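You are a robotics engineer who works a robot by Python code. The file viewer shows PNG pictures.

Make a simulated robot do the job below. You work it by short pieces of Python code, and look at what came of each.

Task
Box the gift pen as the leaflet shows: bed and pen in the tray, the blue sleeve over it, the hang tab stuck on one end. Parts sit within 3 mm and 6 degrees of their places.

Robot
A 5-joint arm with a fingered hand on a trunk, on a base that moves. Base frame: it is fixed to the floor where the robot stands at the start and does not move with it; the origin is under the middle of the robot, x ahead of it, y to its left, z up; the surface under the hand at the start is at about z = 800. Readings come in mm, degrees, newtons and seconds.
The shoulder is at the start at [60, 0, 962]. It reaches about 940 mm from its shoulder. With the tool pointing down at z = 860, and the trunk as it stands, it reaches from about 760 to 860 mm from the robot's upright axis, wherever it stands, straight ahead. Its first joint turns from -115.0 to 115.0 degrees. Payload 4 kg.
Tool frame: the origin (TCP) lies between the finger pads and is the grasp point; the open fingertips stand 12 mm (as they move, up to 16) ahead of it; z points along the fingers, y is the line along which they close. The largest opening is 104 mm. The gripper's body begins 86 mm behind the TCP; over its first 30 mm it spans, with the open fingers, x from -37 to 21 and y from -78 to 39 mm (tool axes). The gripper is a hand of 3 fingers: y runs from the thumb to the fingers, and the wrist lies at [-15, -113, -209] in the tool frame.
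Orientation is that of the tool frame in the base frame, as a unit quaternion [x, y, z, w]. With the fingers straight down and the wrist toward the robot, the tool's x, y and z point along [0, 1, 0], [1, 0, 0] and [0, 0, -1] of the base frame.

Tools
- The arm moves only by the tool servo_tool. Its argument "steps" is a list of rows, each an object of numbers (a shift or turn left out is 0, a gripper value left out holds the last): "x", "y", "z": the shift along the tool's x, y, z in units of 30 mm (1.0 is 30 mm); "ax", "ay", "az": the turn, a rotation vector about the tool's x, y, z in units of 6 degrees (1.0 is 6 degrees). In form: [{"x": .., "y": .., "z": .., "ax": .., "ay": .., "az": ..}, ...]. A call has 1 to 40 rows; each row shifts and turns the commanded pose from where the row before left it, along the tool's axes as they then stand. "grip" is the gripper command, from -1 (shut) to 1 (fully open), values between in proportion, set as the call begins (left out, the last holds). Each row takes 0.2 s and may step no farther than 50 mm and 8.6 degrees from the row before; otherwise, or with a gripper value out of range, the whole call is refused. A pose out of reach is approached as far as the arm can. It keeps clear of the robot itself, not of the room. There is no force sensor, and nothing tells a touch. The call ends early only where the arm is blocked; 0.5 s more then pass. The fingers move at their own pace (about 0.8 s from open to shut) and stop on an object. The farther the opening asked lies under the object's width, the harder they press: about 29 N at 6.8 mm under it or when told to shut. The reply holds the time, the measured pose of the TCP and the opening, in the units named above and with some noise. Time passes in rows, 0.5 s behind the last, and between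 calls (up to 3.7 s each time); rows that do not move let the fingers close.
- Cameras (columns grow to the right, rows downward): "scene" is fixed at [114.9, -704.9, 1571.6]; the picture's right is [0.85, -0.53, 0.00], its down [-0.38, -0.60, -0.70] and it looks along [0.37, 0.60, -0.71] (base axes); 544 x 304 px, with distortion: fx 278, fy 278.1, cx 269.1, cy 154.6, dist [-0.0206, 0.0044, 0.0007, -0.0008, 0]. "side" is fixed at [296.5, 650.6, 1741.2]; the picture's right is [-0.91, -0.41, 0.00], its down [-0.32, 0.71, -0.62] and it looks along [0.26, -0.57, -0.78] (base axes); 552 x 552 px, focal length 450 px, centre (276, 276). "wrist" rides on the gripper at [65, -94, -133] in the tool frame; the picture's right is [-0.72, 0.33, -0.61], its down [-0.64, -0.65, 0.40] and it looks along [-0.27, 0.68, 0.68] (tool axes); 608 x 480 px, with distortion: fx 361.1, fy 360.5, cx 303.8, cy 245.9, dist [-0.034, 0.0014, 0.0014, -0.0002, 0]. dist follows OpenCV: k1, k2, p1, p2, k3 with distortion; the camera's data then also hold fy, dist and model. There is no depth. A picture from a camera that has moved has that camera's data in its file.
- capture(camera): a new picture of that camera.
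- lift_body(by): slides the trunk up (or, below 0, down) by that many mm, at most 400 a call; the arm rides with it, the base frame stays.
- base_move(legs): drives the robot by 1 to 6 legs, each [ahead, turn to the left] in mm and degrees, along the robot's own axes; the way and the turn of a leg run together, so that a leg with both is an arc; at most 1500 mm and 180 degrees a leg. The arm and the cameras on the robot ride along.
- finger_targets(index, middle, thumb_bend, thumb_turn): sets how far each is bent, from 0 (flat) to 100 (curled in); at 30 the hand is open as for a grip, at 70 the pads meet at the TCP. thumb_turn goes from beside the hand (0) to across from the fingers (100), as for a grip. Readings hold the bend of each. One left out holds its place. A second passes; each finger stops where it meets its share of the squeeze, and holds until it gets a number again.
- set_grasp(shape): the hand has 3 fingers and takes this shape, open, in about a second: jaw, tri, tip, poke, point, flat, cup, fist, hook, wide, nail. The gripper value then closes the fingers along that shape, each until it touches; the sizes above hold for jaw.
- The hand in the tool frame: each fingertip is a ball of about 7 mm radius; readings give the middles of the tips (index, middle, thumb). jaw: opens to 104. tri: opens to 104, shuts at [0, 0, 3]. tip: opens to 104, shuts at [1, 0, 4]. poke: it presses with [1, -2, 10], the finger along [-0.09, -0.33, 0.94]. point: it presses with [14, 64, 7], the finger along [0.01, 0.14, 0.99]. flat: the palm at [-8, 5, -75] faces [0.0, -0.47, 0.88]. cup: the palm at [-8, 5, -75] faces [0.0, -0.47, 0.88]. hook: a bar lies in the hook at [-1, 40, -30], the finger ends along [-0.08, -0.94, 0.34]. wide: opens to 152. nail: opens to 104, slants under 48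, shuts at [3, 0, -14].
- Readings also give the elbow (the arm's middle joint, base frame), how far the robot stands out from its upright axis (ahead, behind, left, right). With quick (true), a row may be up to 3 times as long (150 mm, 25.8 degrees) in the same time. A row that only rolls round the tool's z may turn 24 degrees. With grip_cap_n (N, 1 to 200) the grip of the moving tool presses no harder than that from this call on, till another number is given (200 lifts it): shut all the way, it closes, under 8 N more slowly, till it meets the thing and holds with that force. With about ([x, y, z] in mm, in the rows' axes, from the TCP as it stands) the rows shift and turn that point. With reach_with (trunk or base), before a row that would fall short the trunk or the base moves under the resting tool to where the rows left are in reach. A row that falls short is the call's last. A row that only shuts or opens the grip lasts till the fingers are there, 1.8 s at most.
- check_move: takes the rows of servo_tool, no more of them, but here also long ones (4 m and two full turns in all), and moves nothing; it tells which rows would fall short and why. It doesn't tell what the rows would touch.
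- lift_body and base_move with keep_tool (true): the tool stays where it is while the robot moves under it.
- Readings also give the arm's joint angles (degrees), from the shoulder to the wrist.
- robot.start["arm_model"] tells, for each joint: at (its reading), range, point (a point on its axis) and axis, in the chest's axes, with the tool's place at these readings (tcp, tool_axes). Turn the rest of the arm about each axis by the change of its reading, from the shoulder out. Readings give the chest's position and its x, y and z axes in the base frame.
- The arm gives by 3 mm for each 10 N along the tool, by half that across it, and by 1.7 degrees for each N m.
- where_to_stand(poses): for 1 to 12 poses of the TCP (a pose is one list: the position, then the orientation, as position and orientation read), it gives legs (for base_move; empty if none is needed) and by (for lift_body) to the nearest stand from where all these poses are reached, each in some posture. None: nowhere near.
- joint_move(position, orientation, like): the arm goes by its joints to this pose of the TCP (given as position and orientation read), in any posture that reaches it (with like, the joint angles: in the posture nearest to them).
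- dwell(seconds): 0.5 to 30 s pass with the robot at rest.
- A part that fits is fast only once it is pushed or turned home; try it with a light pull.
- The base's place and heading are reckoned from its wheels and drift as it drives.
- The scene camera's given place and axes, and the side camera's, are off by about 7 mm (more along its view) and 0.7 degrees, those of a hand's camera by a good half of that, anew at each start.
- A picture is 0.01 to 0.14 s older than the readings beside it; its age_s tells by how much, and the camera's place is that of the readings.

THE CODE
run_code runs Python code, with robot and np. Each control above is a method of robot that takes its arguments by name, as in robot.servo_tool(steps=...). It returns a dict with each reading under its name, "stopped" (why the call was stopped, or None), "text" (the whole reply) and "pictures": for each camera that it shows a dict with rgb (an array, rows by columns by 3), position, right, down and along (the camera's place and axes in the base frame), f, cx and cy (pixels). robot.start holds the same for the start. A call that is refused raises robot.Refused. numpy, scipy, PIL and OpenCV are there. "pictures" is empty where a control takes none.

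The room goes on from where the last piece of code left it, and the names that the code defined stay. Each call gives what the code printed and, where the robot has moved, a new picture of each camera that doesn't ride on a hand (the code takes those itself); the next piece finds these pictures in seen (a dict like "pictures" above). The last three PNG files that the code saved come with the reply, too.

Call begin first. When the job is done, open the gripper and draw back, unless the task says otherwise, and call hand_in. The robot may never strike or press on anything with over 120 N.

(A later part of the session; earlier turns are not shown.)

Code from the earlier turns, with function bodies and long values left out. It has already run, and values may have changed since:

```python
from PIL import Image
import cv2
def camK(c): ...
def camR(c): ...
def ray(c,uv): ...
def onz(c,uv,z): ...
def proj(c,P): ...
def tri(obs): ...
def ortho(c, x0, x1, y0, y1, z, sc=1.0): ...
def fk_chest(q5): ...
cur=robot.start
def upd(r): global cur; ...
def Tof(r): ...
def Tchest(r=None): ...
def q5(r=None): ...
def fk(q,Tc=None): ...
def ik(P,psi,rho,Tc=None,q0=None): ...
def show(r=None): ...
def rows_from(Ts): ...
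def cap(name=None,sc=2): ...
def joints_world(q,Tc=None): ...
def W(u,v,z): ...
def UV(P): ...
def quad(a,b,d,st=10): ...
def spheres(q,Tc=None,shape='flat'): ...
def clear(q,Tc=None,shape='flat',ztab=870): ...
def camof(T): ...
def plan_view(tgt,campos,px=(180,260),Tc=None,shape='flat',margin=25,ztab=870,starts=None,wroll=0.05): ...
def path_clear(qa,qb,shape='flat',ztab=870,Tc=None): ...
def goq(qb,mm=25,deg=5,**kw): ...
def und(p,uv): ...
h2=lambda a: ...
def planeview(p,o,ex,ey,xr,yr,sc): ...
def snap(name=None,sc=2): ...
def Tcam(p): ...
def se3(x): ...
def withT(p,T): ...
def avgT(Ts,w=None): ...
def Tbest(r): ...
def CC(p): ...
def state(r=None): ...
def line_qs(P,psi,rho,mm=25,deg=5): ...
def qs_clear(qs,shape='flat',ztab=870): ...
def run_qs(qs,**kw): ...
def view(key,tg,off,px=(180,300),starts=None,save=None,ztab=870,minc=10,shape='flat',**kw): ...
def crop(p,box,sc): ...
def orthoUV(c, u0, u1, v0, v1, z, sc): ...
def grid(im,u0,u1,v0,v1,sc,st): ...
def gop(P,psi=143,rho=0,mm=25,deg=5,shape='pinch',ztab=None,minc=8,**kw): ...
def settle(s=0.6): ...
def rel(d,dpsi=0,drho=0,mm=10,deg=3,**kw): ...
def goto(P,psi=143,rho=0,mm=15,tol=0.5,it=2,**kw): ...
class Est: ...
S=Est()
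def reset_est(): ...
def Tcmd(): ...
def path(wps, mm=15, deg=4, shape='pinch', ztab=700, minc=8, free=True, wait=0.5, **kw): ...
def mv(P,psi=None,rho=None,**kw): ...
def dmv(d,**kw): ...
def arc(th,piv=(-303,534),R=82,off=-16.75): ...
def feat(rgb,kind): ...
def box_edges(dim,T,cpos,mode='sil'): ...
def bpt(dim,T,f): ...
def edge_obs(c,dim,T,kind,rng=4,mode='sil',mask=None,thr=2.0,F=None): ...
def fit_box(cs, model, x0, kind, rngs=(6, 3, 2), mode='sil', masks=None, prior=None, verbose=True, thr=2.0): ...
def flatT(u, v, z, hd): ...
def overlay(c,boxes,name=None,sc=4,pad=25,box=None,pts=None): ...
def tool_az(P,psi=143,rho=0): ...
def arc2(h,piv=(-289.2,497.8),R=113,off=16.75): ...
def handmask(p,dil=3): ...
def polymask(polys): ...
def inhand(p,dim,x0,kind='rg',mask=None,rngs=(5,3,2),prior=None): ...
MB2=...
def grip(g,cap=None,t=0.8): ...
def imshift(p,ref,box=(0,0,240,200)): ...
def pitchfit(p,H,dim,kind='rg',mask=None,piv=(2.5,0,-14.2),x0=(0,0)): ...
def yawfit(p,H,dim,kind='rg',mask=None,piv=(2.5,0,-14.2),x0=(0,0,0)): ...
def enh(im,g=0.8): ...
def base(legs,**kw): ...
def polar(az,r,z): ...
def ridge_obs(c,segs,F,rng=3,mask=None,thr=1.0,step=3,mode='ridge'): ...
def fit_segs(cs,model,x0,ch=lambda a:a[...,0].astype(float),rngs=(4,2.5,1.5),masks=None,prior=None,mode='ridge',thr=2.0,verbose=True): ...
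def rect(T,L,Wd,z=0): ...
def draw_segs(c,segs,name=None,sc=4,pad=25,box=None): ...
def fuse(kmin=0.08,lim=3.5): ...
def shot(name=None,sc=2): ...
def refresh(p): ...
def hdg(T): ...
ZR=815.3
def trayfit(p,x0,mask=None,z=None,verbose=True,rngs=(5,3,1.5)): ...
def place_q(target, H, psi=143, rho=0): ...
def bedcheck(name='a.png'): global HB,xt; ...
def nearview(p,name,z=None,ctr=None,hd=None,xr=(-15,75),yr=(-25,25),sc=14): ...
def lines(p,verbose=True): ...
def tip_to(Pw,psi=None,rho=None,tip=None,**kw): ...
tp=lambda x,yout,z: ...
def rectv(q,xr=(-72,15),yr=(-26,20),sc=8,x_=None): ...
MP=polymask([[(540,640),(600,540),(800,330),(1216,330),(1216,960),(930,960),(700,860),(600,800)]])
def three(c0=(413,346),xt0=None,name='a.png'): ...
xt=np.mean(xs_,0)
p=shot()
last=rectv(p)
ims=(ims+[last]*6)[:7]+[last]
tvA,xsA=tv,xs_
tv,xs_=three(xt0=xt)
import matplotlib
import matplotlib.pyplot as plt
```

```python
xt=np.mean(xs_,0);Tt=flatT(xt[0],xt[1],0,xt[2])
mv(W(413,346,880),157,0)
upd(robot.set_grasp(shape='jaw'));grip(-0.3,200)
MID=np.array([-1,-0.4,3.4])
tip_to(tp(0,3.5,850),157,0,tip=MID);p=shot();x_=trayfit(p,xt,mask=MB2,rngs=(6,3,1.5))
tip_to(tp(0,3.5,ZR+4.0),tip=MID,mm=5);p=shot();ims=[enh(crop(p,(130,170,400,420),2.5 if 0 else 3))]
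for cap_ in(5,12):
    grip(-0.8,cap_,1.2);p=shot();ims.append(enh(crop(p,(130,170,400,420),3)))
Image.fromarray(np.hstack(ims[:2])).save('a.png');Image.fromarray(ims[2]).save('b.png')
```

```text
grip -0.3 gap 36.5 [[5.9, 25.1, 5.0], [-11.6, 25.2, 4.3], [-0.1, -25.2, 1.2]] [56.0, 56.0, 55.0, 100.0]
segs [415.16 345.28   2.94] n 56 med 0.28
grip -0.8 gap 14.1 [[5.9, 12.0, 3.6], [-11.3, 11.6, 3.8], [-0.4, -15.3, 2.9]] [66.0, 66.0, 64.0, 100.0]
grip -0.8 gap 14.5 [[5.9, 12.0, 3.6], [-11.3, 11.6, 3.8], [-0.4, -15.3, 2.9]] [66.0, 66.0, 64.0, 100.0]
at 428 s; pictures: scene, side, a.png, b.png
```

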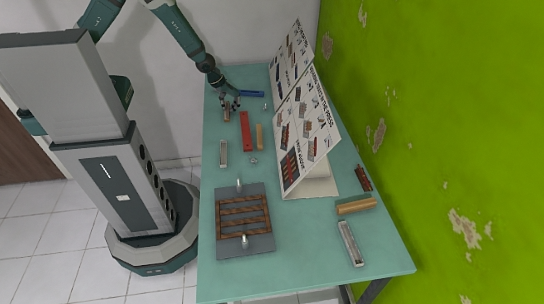

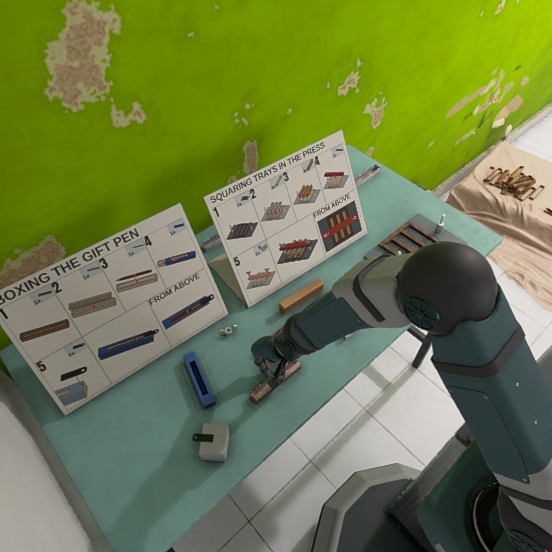

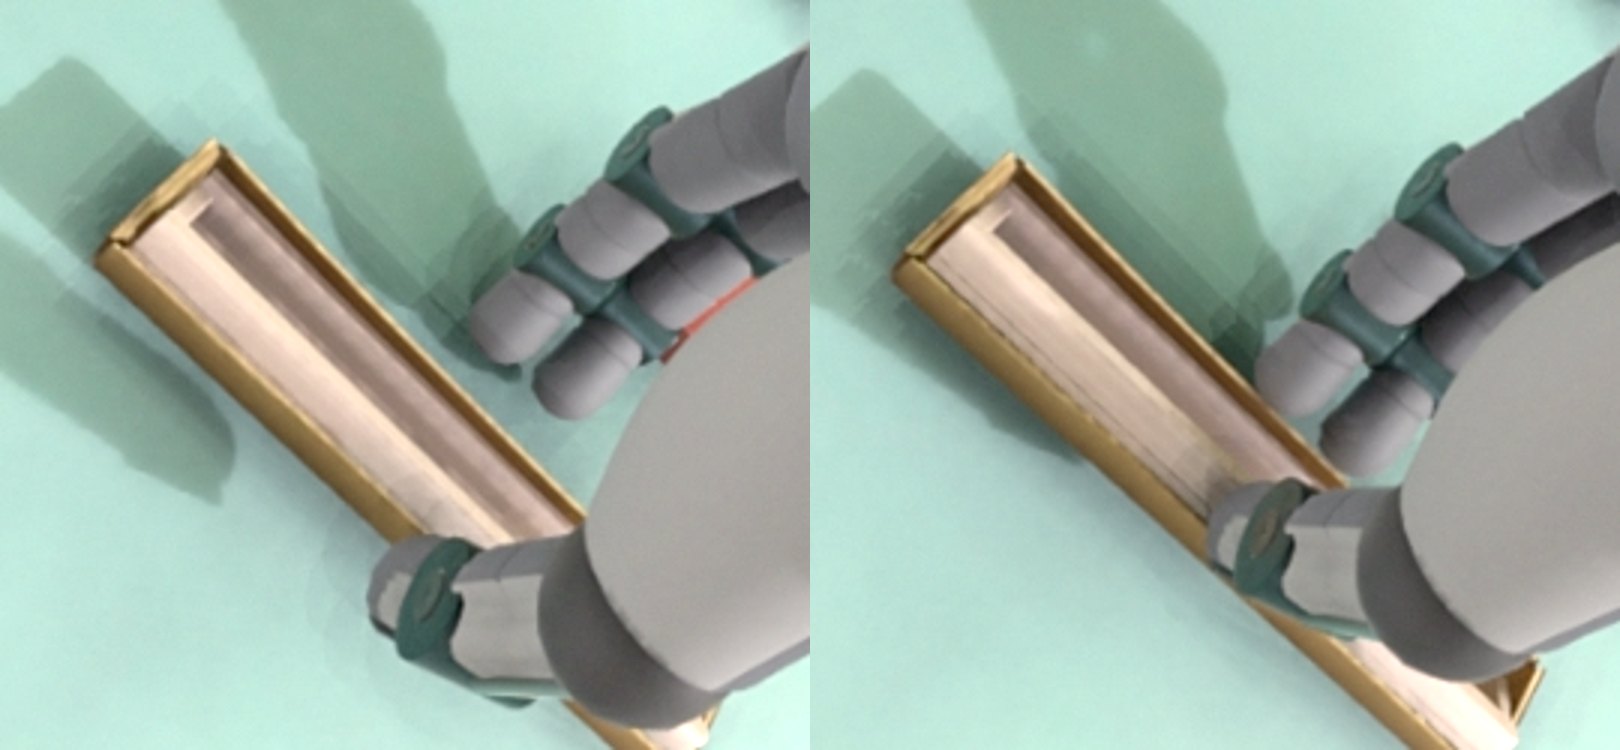

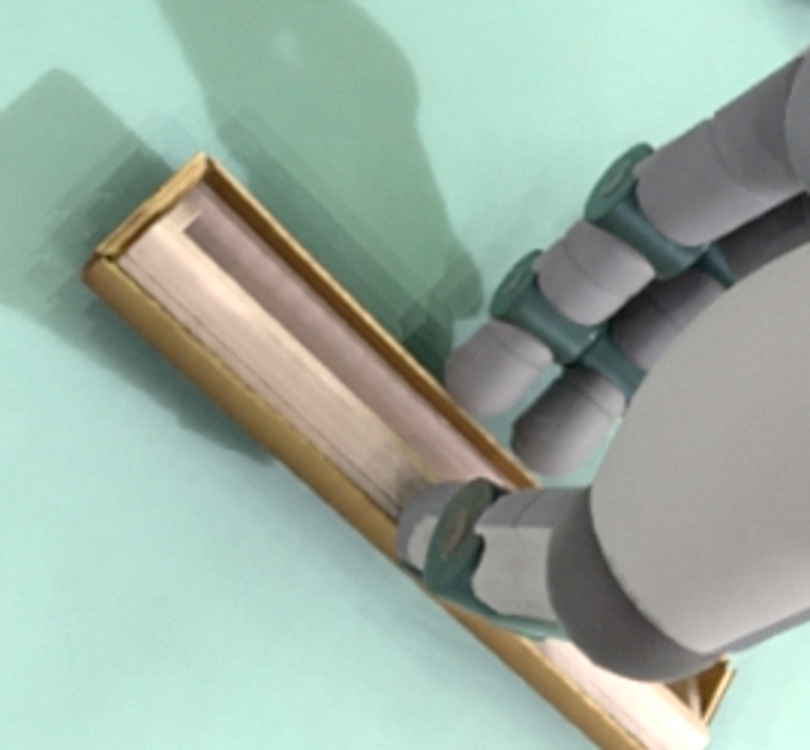

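```python
grip(-0.45,5,0.6)
tip_to(tp(0,5,ZR+5.0),162,0,tip=MID,mm=3);p=shot();ims=[enh(crop(p,(130,170,400,420),3))]
grip(-0.85,4,1.5);p=shot();ims.append(enh(crop(p,(130,170,400,420),3)))
Image.fromarray(np.hstack(ims[:2])).save('a.png')
```

```text
grip -0.45 gap 30.8 [[5.8, 20.3, 4.3], [-11.4, 21.1, 4.2], [-0.4, -23.4, 2.9]] [59.0, 59.0, 58.0, 100.0]
grip -0.85 gap 10.3 [[6.4, 9.9, 3.4], [-11.4, 9.4, 3.8], [-0.3, -12.3, 2.2]] [68.0, 69.0, 66.0, 100.0]
at 436 s; pictures: scene, side, a.png
```

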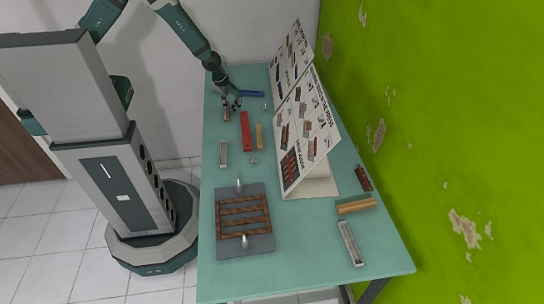

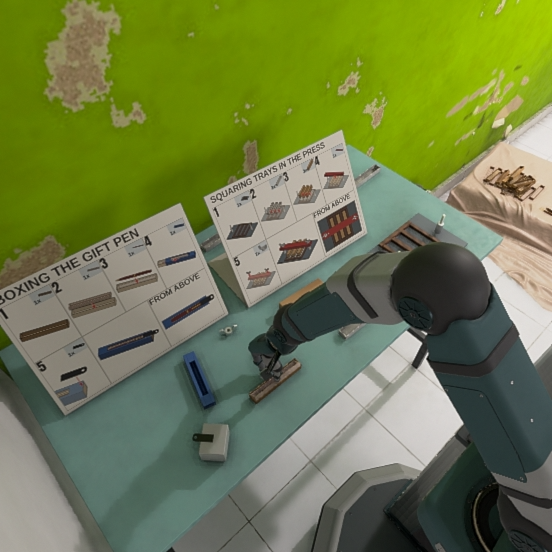

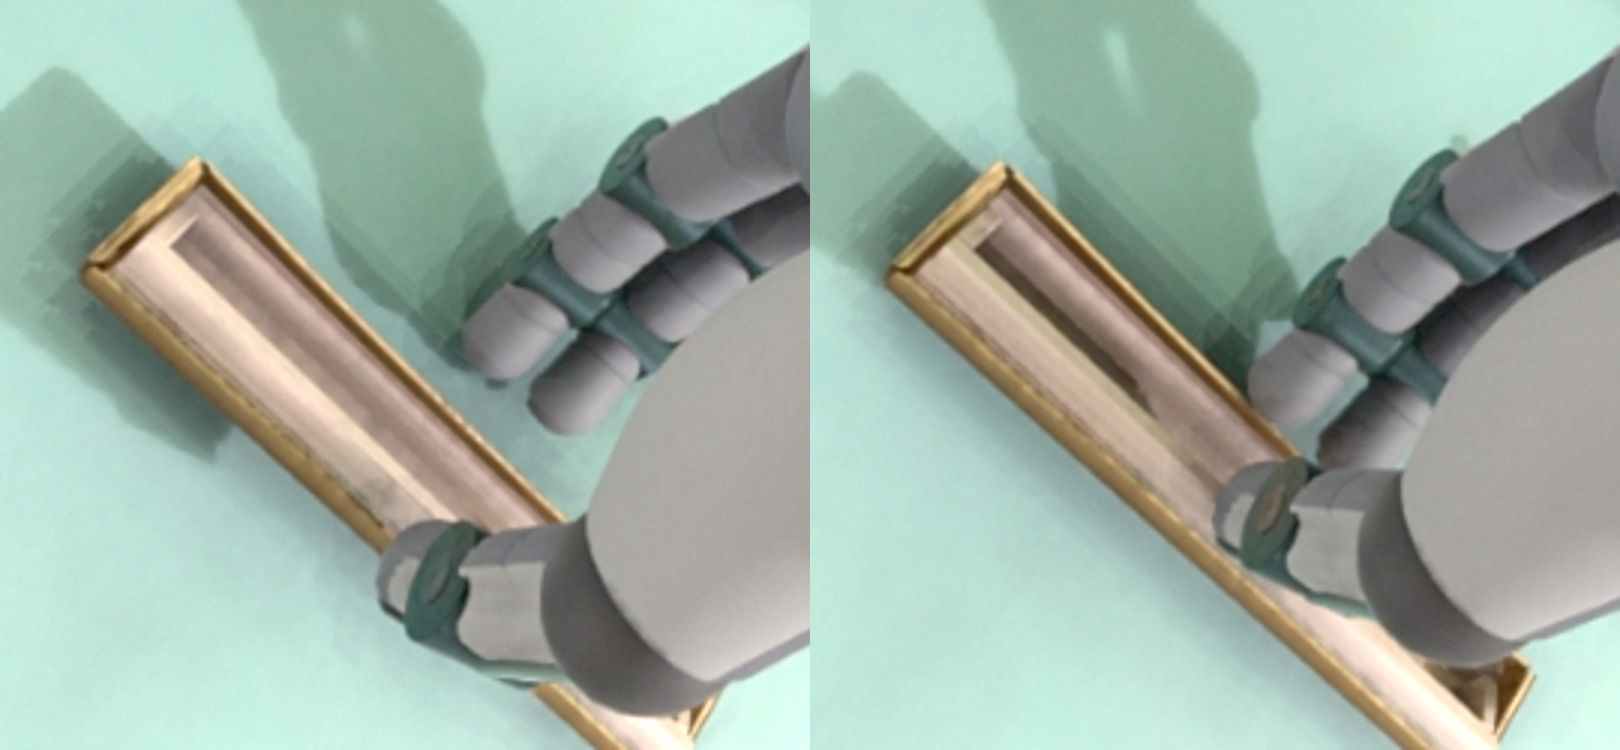

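```python
grip(-0.3,200,0.6);dmv([0,0,35],mm=8)
mv(W(410,375,865),141,0);p=shot();xt=trayfit(p,xt,mask=MB2,rngs=(10,6,3,1.5));Tt=flatT(xt[0],xt[1],0,xt[2])
grip(-0.2,200,0.3)
tip_to(tp(0,0,840),141,0,tip=MID);tip_to(tp(0,0,810.8),tip=MID,mm=5)
grip(-1,6,1.0);p=shot();ims=[enh(crop(p,(130,170,400,420),3))]
P0=S.P.copy()
dmv([0,0,45],mm=8)
mv(S.P+[0,0,10],203,0,deg=4);p=shot();ims.append(enh(crop(p,(130,170,400,420),3)));print(cur['finger_gap'])
Image.fromarray(np.hstack(ims[:2])).save('a.png')
```

```text
grip -0.3 gap 37.3 [[6.7, 25.8, 4.5], [-10.0, 24.7, 4.3], [-0.5, -26.0, 3.2]] [56.0, 56.0, 55.0, 100.0]
segs [413.06 343.21   1.95] n 96 med 0.19
Traceback (most recent call last):
  File "code70", line 4, in <module>
    grip(-0.2,200,0.3)
    ~~~~^^^^^^^^^^^^^^
  File "code36", line 6, in grip
    upd(robot.servo_tool(steps=[{}],grip=g,**kw));upd(robot.dwell(seconds=t));print('grip',g,'gap',cur['finger_gap'],cur['fingertips'],cur['bend'])
                                                      ~~~~~~~~~~~^^^^^^^^^^^
Refused: 0.3 is not a number from 0.5 to 30
at 442 s; pictures: scene, side
```

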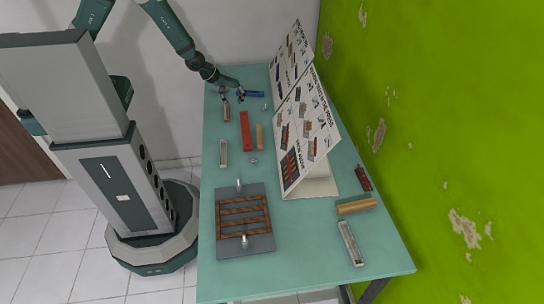

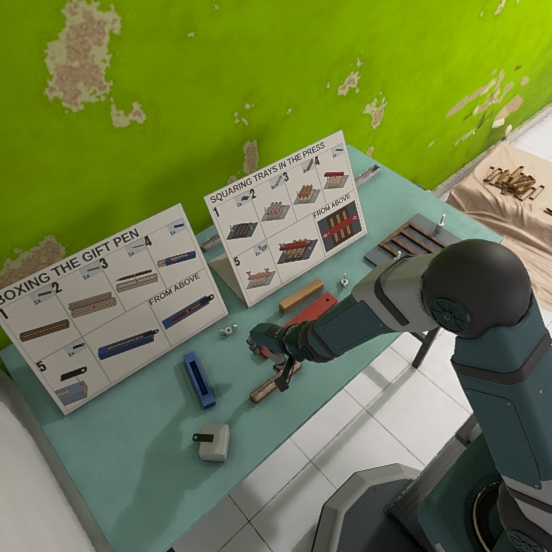

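```python
tip_to(tp(0,0,840),141,0,tip=MID);tip_to(tp(0,0,810.8),tip=MID,mm=5)
grip(-1,6,1.0);p=shot();ims=[enh(crop(p,(130,170,400,420),3))]
P0=S.P.copy()
dmv([0,0,45],mm=8)
mv(S.P+[0,0,10],203,0,deg=4);p=shot();ims.append(enh(crop(p,(130,170,400,420),3)));print(cur['finger_gap'])
Image.fromarray(np.hstack(ims[:2])).save('a.png')
```

```text
grip -1 gap 20.3 [[6.2, 16.3, 3.9], [-11.1, 15.0, 4.4], [0.7, -19.8, 2.7]] [63.0, 64.0, 61.0, 100.0]
20.9
at 454 s; pictures: scene, side, a.png
```

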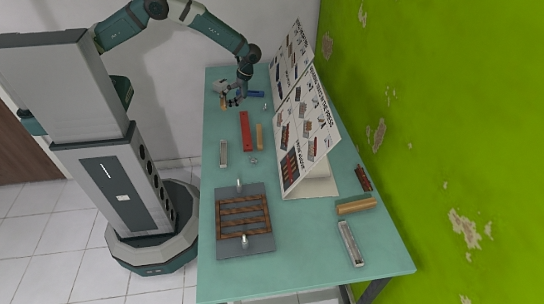

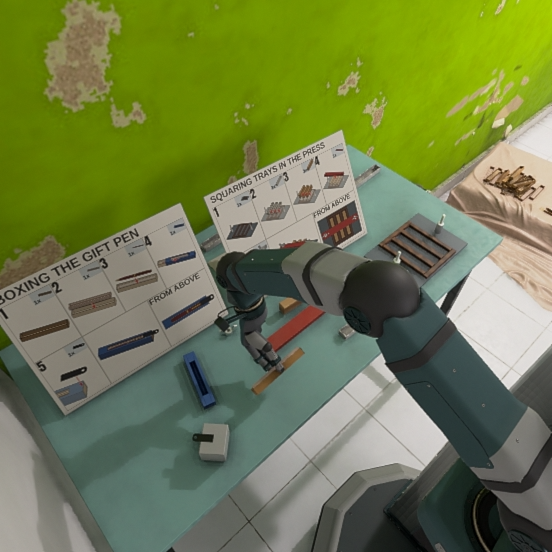

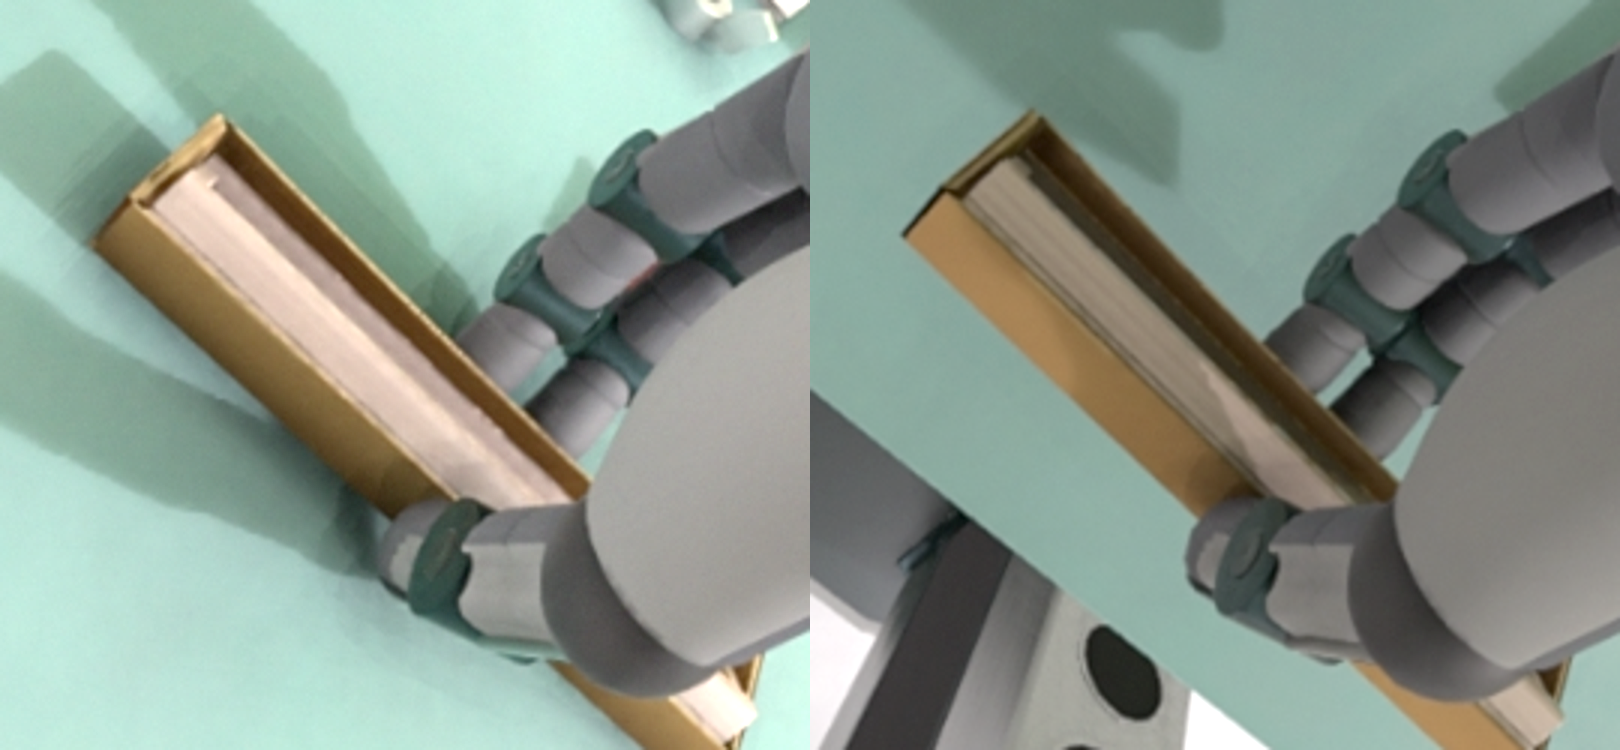

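```python
ims=[]
for ps in(211,218,224,229):
    mv([P0[0],P0[1],878],ps,0,deg=3);p=shot();ims.append(enh(crop(p,(130,170,400,420),2),0.6));print(ps,S.q,clear(S.q,shape='pinch'))
Image.fromarray(np.vstack([np.hstack(ims[:2]),np.hstack(ims[2:])])).save('a.png')
```

```text
211 [86.39 60.78 65.78 84.45  0.01] {'l2': 112.35882515992256, 'l1': 110.21771078403995, 'wallb': 297.62458997612356, 'walll': 355.8408855545193, 'press': 345.8556310474832, 'table': -24.282756013759467}
218 [86.39 67.05 56.69 94.25  0.  ] {'l2': 87.45623180539263, 'l1': 82.23774798184758, 'wallb': 276.34946334510596, 'walll': 355.07890344147944, 'press': 343.24061602247974, 'table': -31.787525067486968}
224 [ 86.4   73.06  47.85 103.12   0.01] {'l2': 67.6472037537572, 'l1': 58.99034838907136, 'wallb': 260.13155515095576, 'walll': 354.7770114401954, 'press': 340.90886553243223, 'table': -38.07382751864202}
229 [ 86.4   78.75  39.23 111.02   0.01] {'l2': 52.9268045711474, 'l1': 40.63677856100003, 'wallb': 248.3583121204216, 'walll': 354.33527386168095, 'press': 339.19237372663537, 'table': -43.07522903140352}
at 460 s; pictures: scene, side, a.png
```

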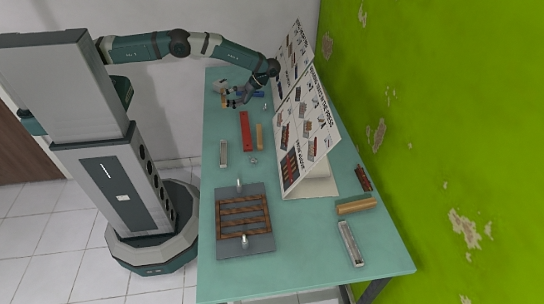

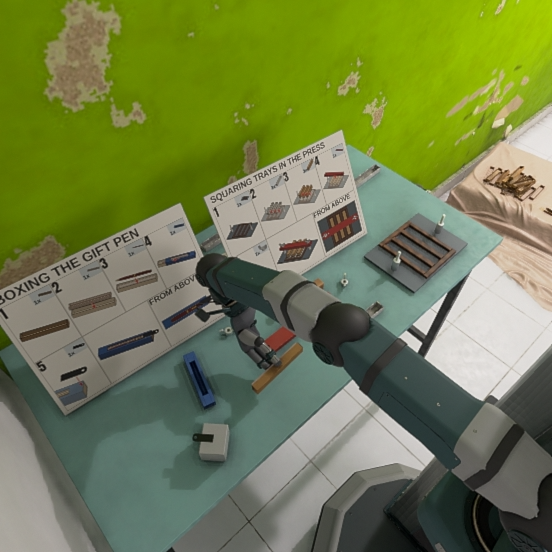

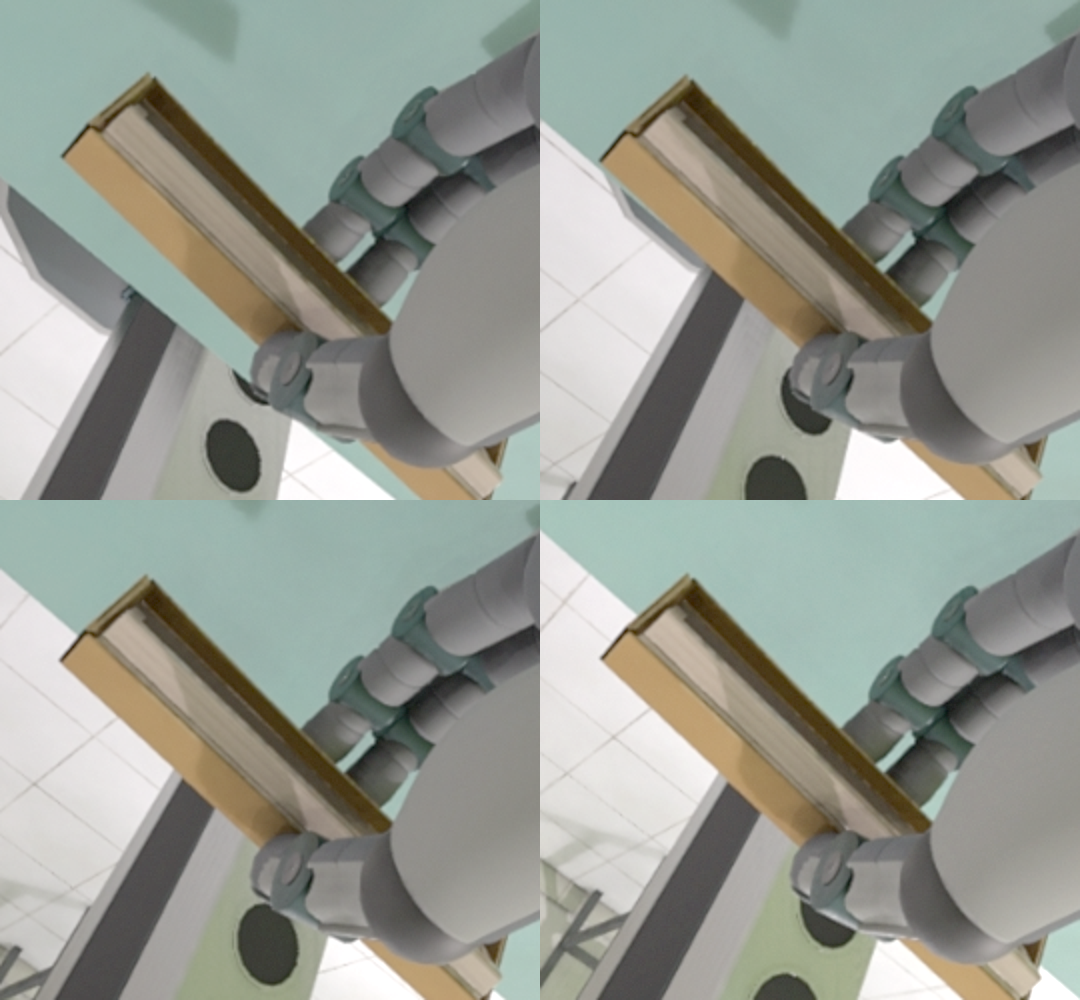

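```python
ims=[]
for ps in(185,165,141):
    mv([P0[0],P0[1],870],ps,0,deg=4);p=shot();ims.append(enh(crop(p,(130,170,400,420),2),0.6))
mv(P0+[0,0,6],mm=8);mv(P0,mm=2,free=False)
grip(-0.2,None,0.6);p=shot();ims.append(enh(crop(p,(130,170,400,420),2),0.6))
dmv([0,0,50],mm=8)
Image.fromarray(np.vstack([np.hstack(ims[:2]),np.hstack(ims[2:])])).save('b.png')
upd(robot.set_grasp(shape='poke'))
tv,xs_=three(xt0=xt)
```

```text
grip -0.2 gap 41.1 [[6.6, 28.5, 3.2], [-11.4, 28.0, 4.3], [-0.2, -28.8, 2.9]] [54.0, 54.0, 55.0, 100.0]
segs [416.88 342.55   3.81] n 71 med 0.21
cam: x 66.0 yout -54.9 z 206.2
segs [416.73 341.26   3.89] n 84 med 0.15
cam: x 85.6 yout 6.7 z 222.0
segs [412.91 343.47   4.12] n 86 med 0.19
cam: x 53.1 yout -132.6 z 181.3
at 484 s; pictures: scene, side, b.png, a.png
```

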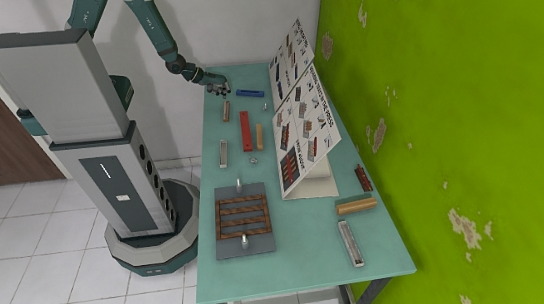

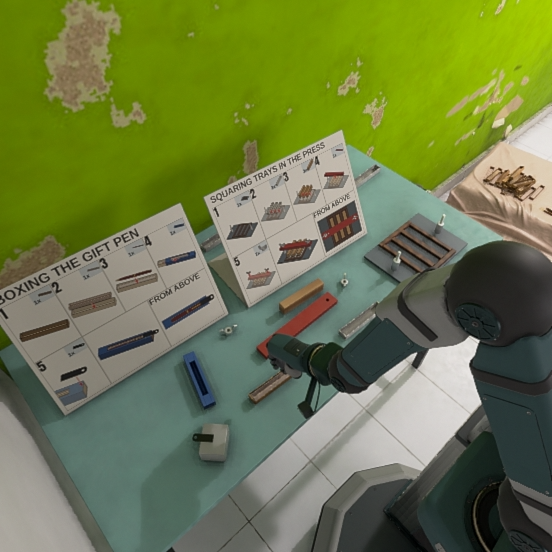

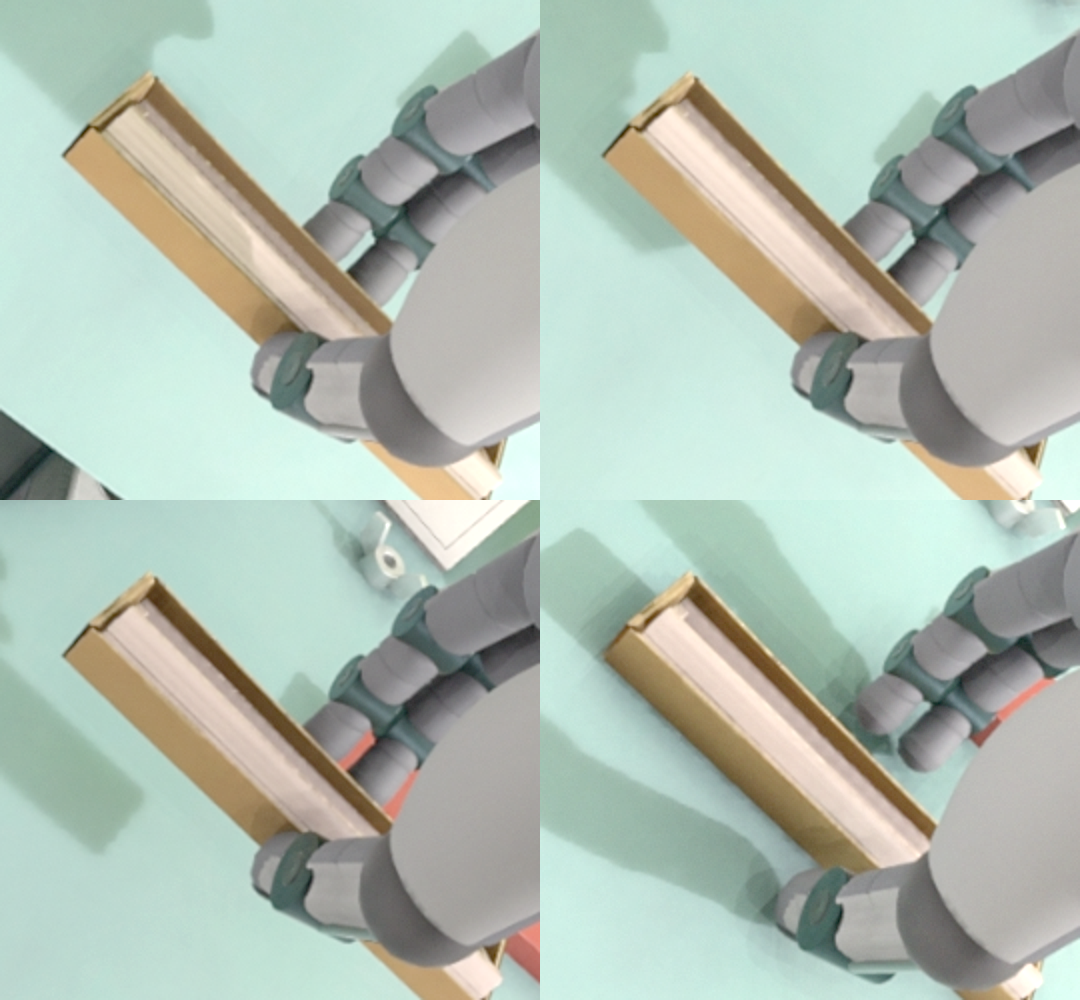

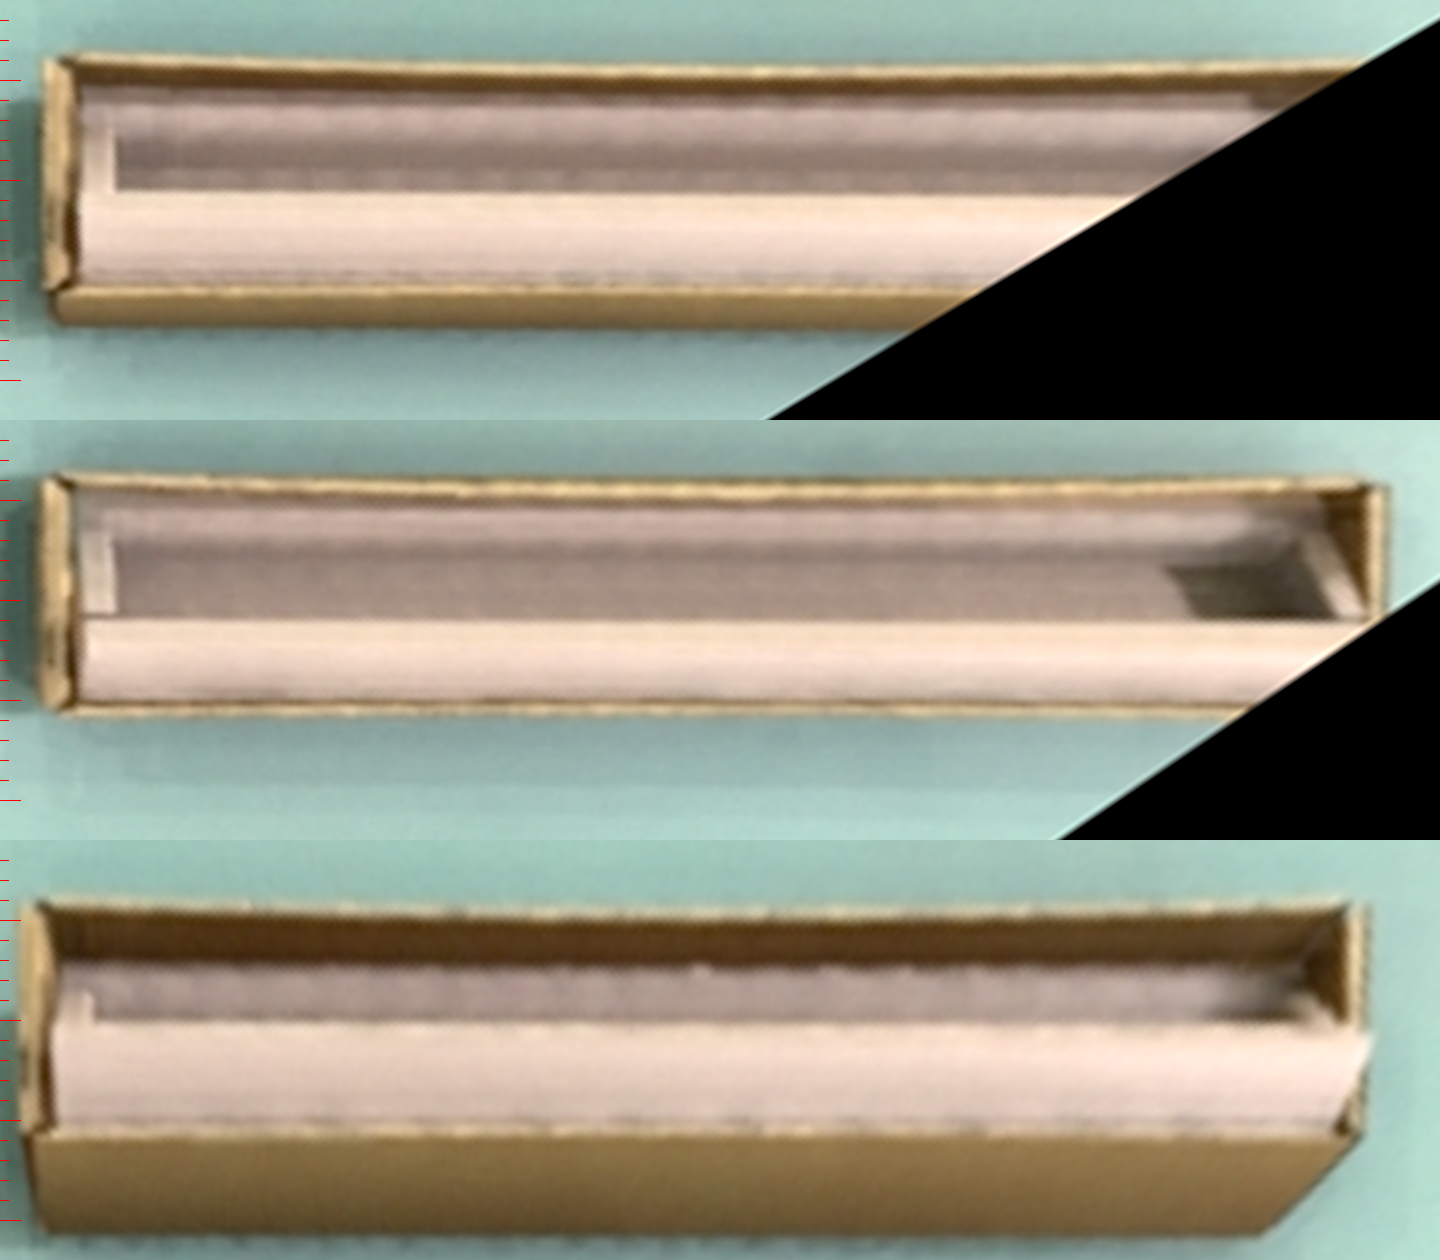

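```python
xt=np.mean(xs_[:2],0)
def align_base(u,v,hd,yaw_in_hand=0.0,psi=143,rho=0):
    P=W(u,v,820);sh=UV((S.Tc@[60,0,0,1])[:3]);rr=np.linalg.norm(UV(P)[:2]-sh[:2])
    d=np.radians(hd-yaw_in_hand-tool_az(P,psi,rho))*rr;print('base ahead',d)
    if abs(d)>2.5: base([[float(d),0]])
mv(W(413,346,880),157,0)
align_base(415.5,342,xt[2])
upd(robot.set_grasp(shape='jaw'));grip(-0.3,200)
mv(W(410,375,865),143,0);p=shot();xt=trayfit(p,[416,342,3.8],mask=MB2,rngs=(10,6,3,1.5));print(tool_az(W(xt[0],xt[1],820)))
mv(W(420,372,850),143,0);p=shot();xt=(xt+trayfit(p,xt,mask=MB2,rngs=(6,3,1.5)))/2;Tt=flatT(xt[0],xt[1],0,xt[2])
tip_to(tp(0,3.5,850),157,0,tip=MID);tip_to(tp(0,3.5,ZR+3.5),tip=MID,mm=5)
grip(-1,3,1.5);p=shot();ims=[enh(crop(p,(130,170,400,420),2))]
FT=np.array([-2.5,12,3.7]);F0=(Tcmd()@np.r_[FT,1])[:3]
for ps in(162,167,172):
    tip_to(F0-[0,0,0.05*(ps-157)],ps,0,tip=FT,deg=1.5,free=False,wait=1.0);p=shot();ims.append(enh(crop(p,(130,170,400,420),2)));print(ps,cur['finger_gap'],cur['fingertips'])
Image.fromarray(np.vstack([np.hstack(ims[:2]),np.hstack(ims[2:])])).save('a.png')
```

```text
base ahead 51.17629088372501
base [30.9, 392.3, 64.9] uv [ 371.65 -129.36] hd from +u -1.41 chest [33.8, 392.3, 1110.2] shoulder [ 432.79 -125.18 1110.21]
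grip -0.3 gap 36.8 [[5.8, 25.0, 4.2], [-11.7, 24.6, 4.2], [0.6, -25.8, 3.3]] [56.0, 56.0, 55.0, 100.0]
segs [417.59 340.67   4.13] n 99 med 0.28
3.726418687238772
segs [416.66 340.77   3.96] n 77 med 0.27
grip -1 gap 11.9 [[6.2, 11.1, 4.4], [-11.0, 9.8, 3.7], [0.5, -18.0, 3.1]] [68.0, 68.0, 63.0, 100.0]
162 12.8 [[5.8, 10.2, 3.9], [-11.0, 9.8, 3.7], [0.4, -16.4, 2.2]]
167 12.8 [[5.8, 10.2, 3.9], [-10.9, 9.3, 4.0], [1.1, -16.0, 3.5]]
172 8.3 [[5.8, 8.0, 2.6], [-10.0, 7.1, 4.0], [-0.4, -14.2, 3.7]]
at 517 s; pictures: scene, side, a.png
```

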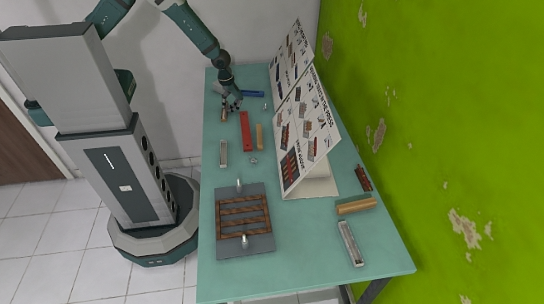

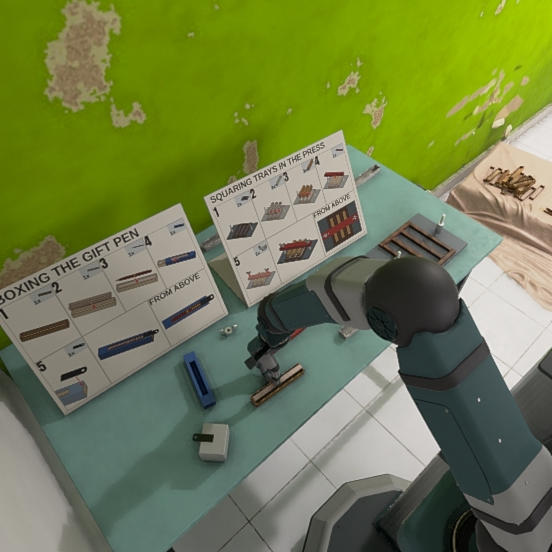

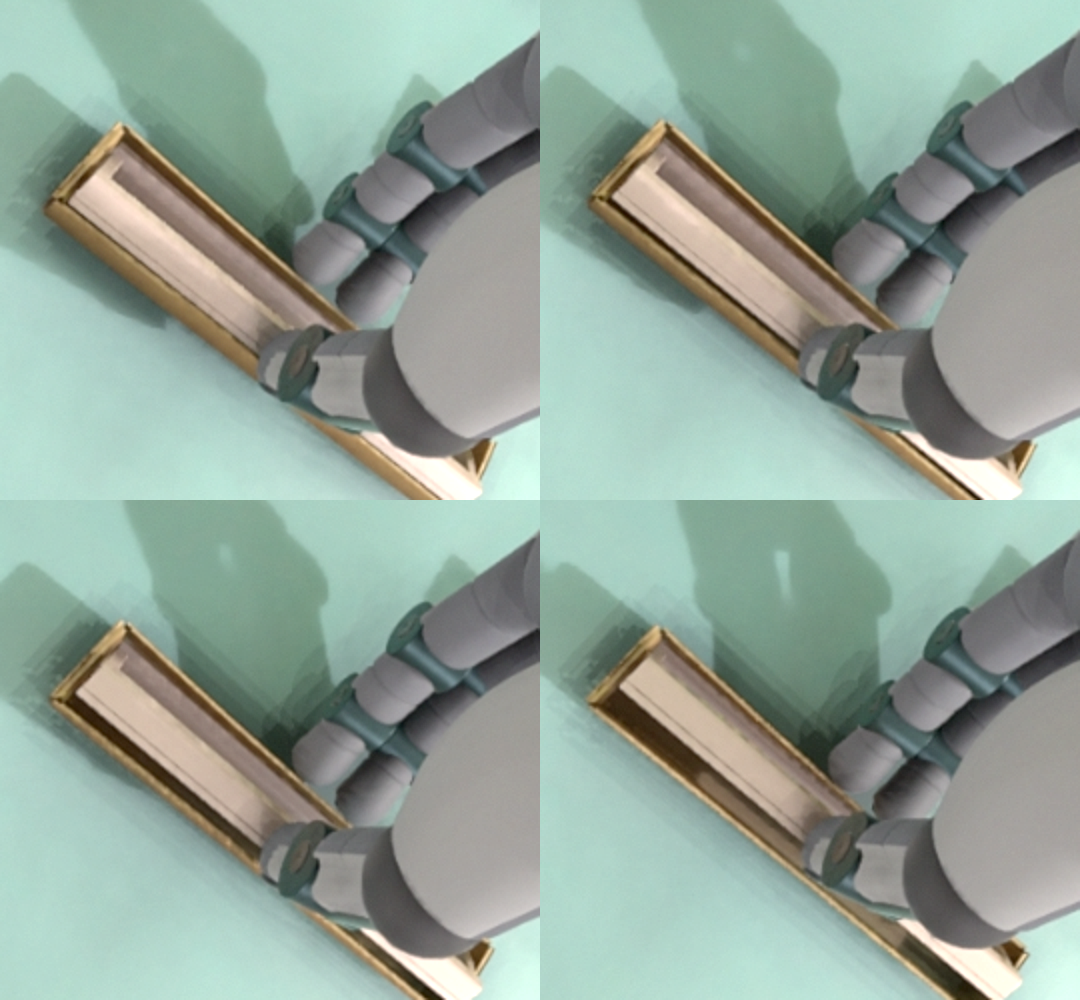

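```python
ims=[]
for ps in(175,178):
    tip_to(F0-[0,0,0.05*(ps-157)],ps,0,tip=FT,deg=1.5,free=False,wait=1.0);p=shot();ims.append(enh(crop(p,(130,170,400,420),3)));print(ps,cur['finger_gap'],cur['fingertips'])
Image.fromarray(np.hstack(ims)).save('a.png')
```

```text
175 3.3 [[6.3, 3.1, 2.2], [-10.5, 3.7, 4.1], [0.9, -11.6, 1.6]]
178 3.4 [[6.3, 3.1, 2.2], [-10.9, 2.6, 2.0], [0.0, -10.0, 1.6]]
at 522 s; pictures: scene, side, a.png
```

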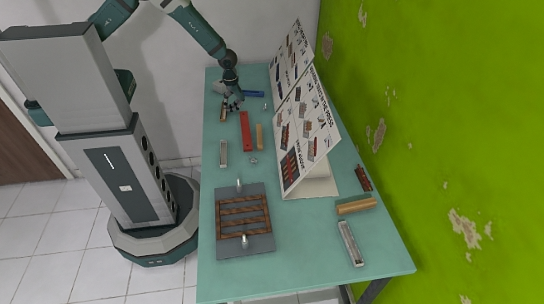

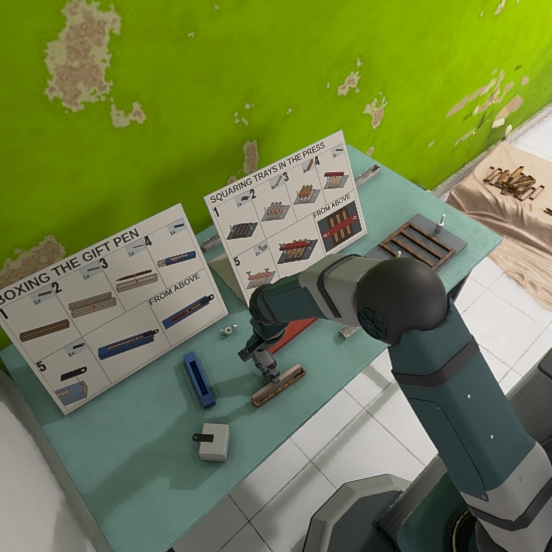

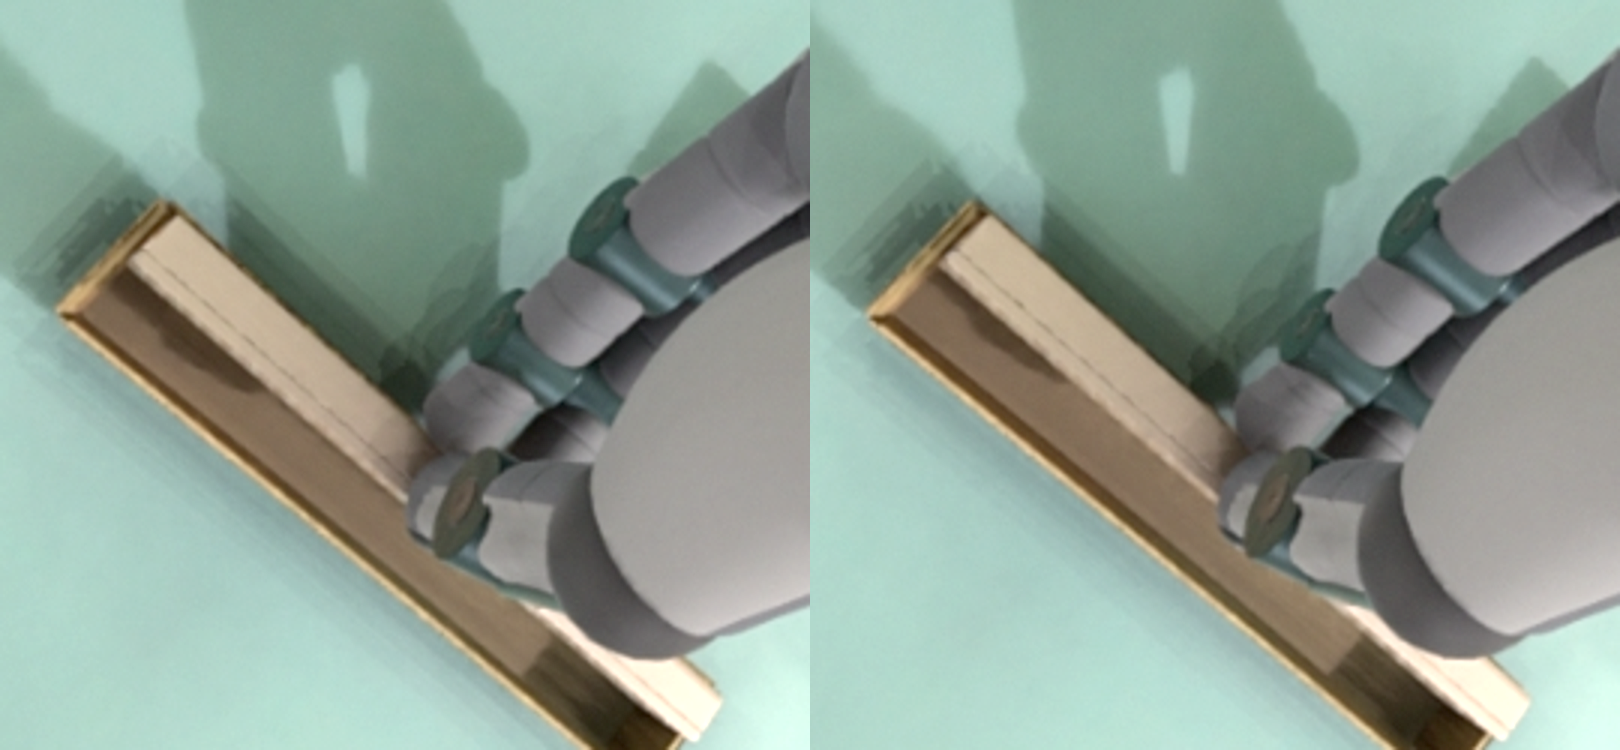

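```python
grip(-0.5,None,0.6);dmv([0,0,45],mm=6)
upd(robot.set_grasp(shape='poke'))
tv,xs_=three(c0=(417,337),xt0=[417,336,4])
```

```text
grip -0.5 gap 23.1 [[6.4, 19.5, 3.5], [-10.4, 19.3, 4.2], [-0.3, -20.1, 3.2]] [60.0, 60.0, 61.0, 100.0]
segs [418.49 330.07   6.34] n 66 med 0.2
cam: x 76.0 yout -49.5 z 206.2
segs [417.27 330.02   5.88] n 80 med 0.15
cam: x 93.9 yout 11.1 z 221.9
segs [416.96 330.61   6.22] n 57 med 0.05
cam: x 62.2 yout -124.7 z 181.4
at 536 s; pictures: scene, side, a.png
```

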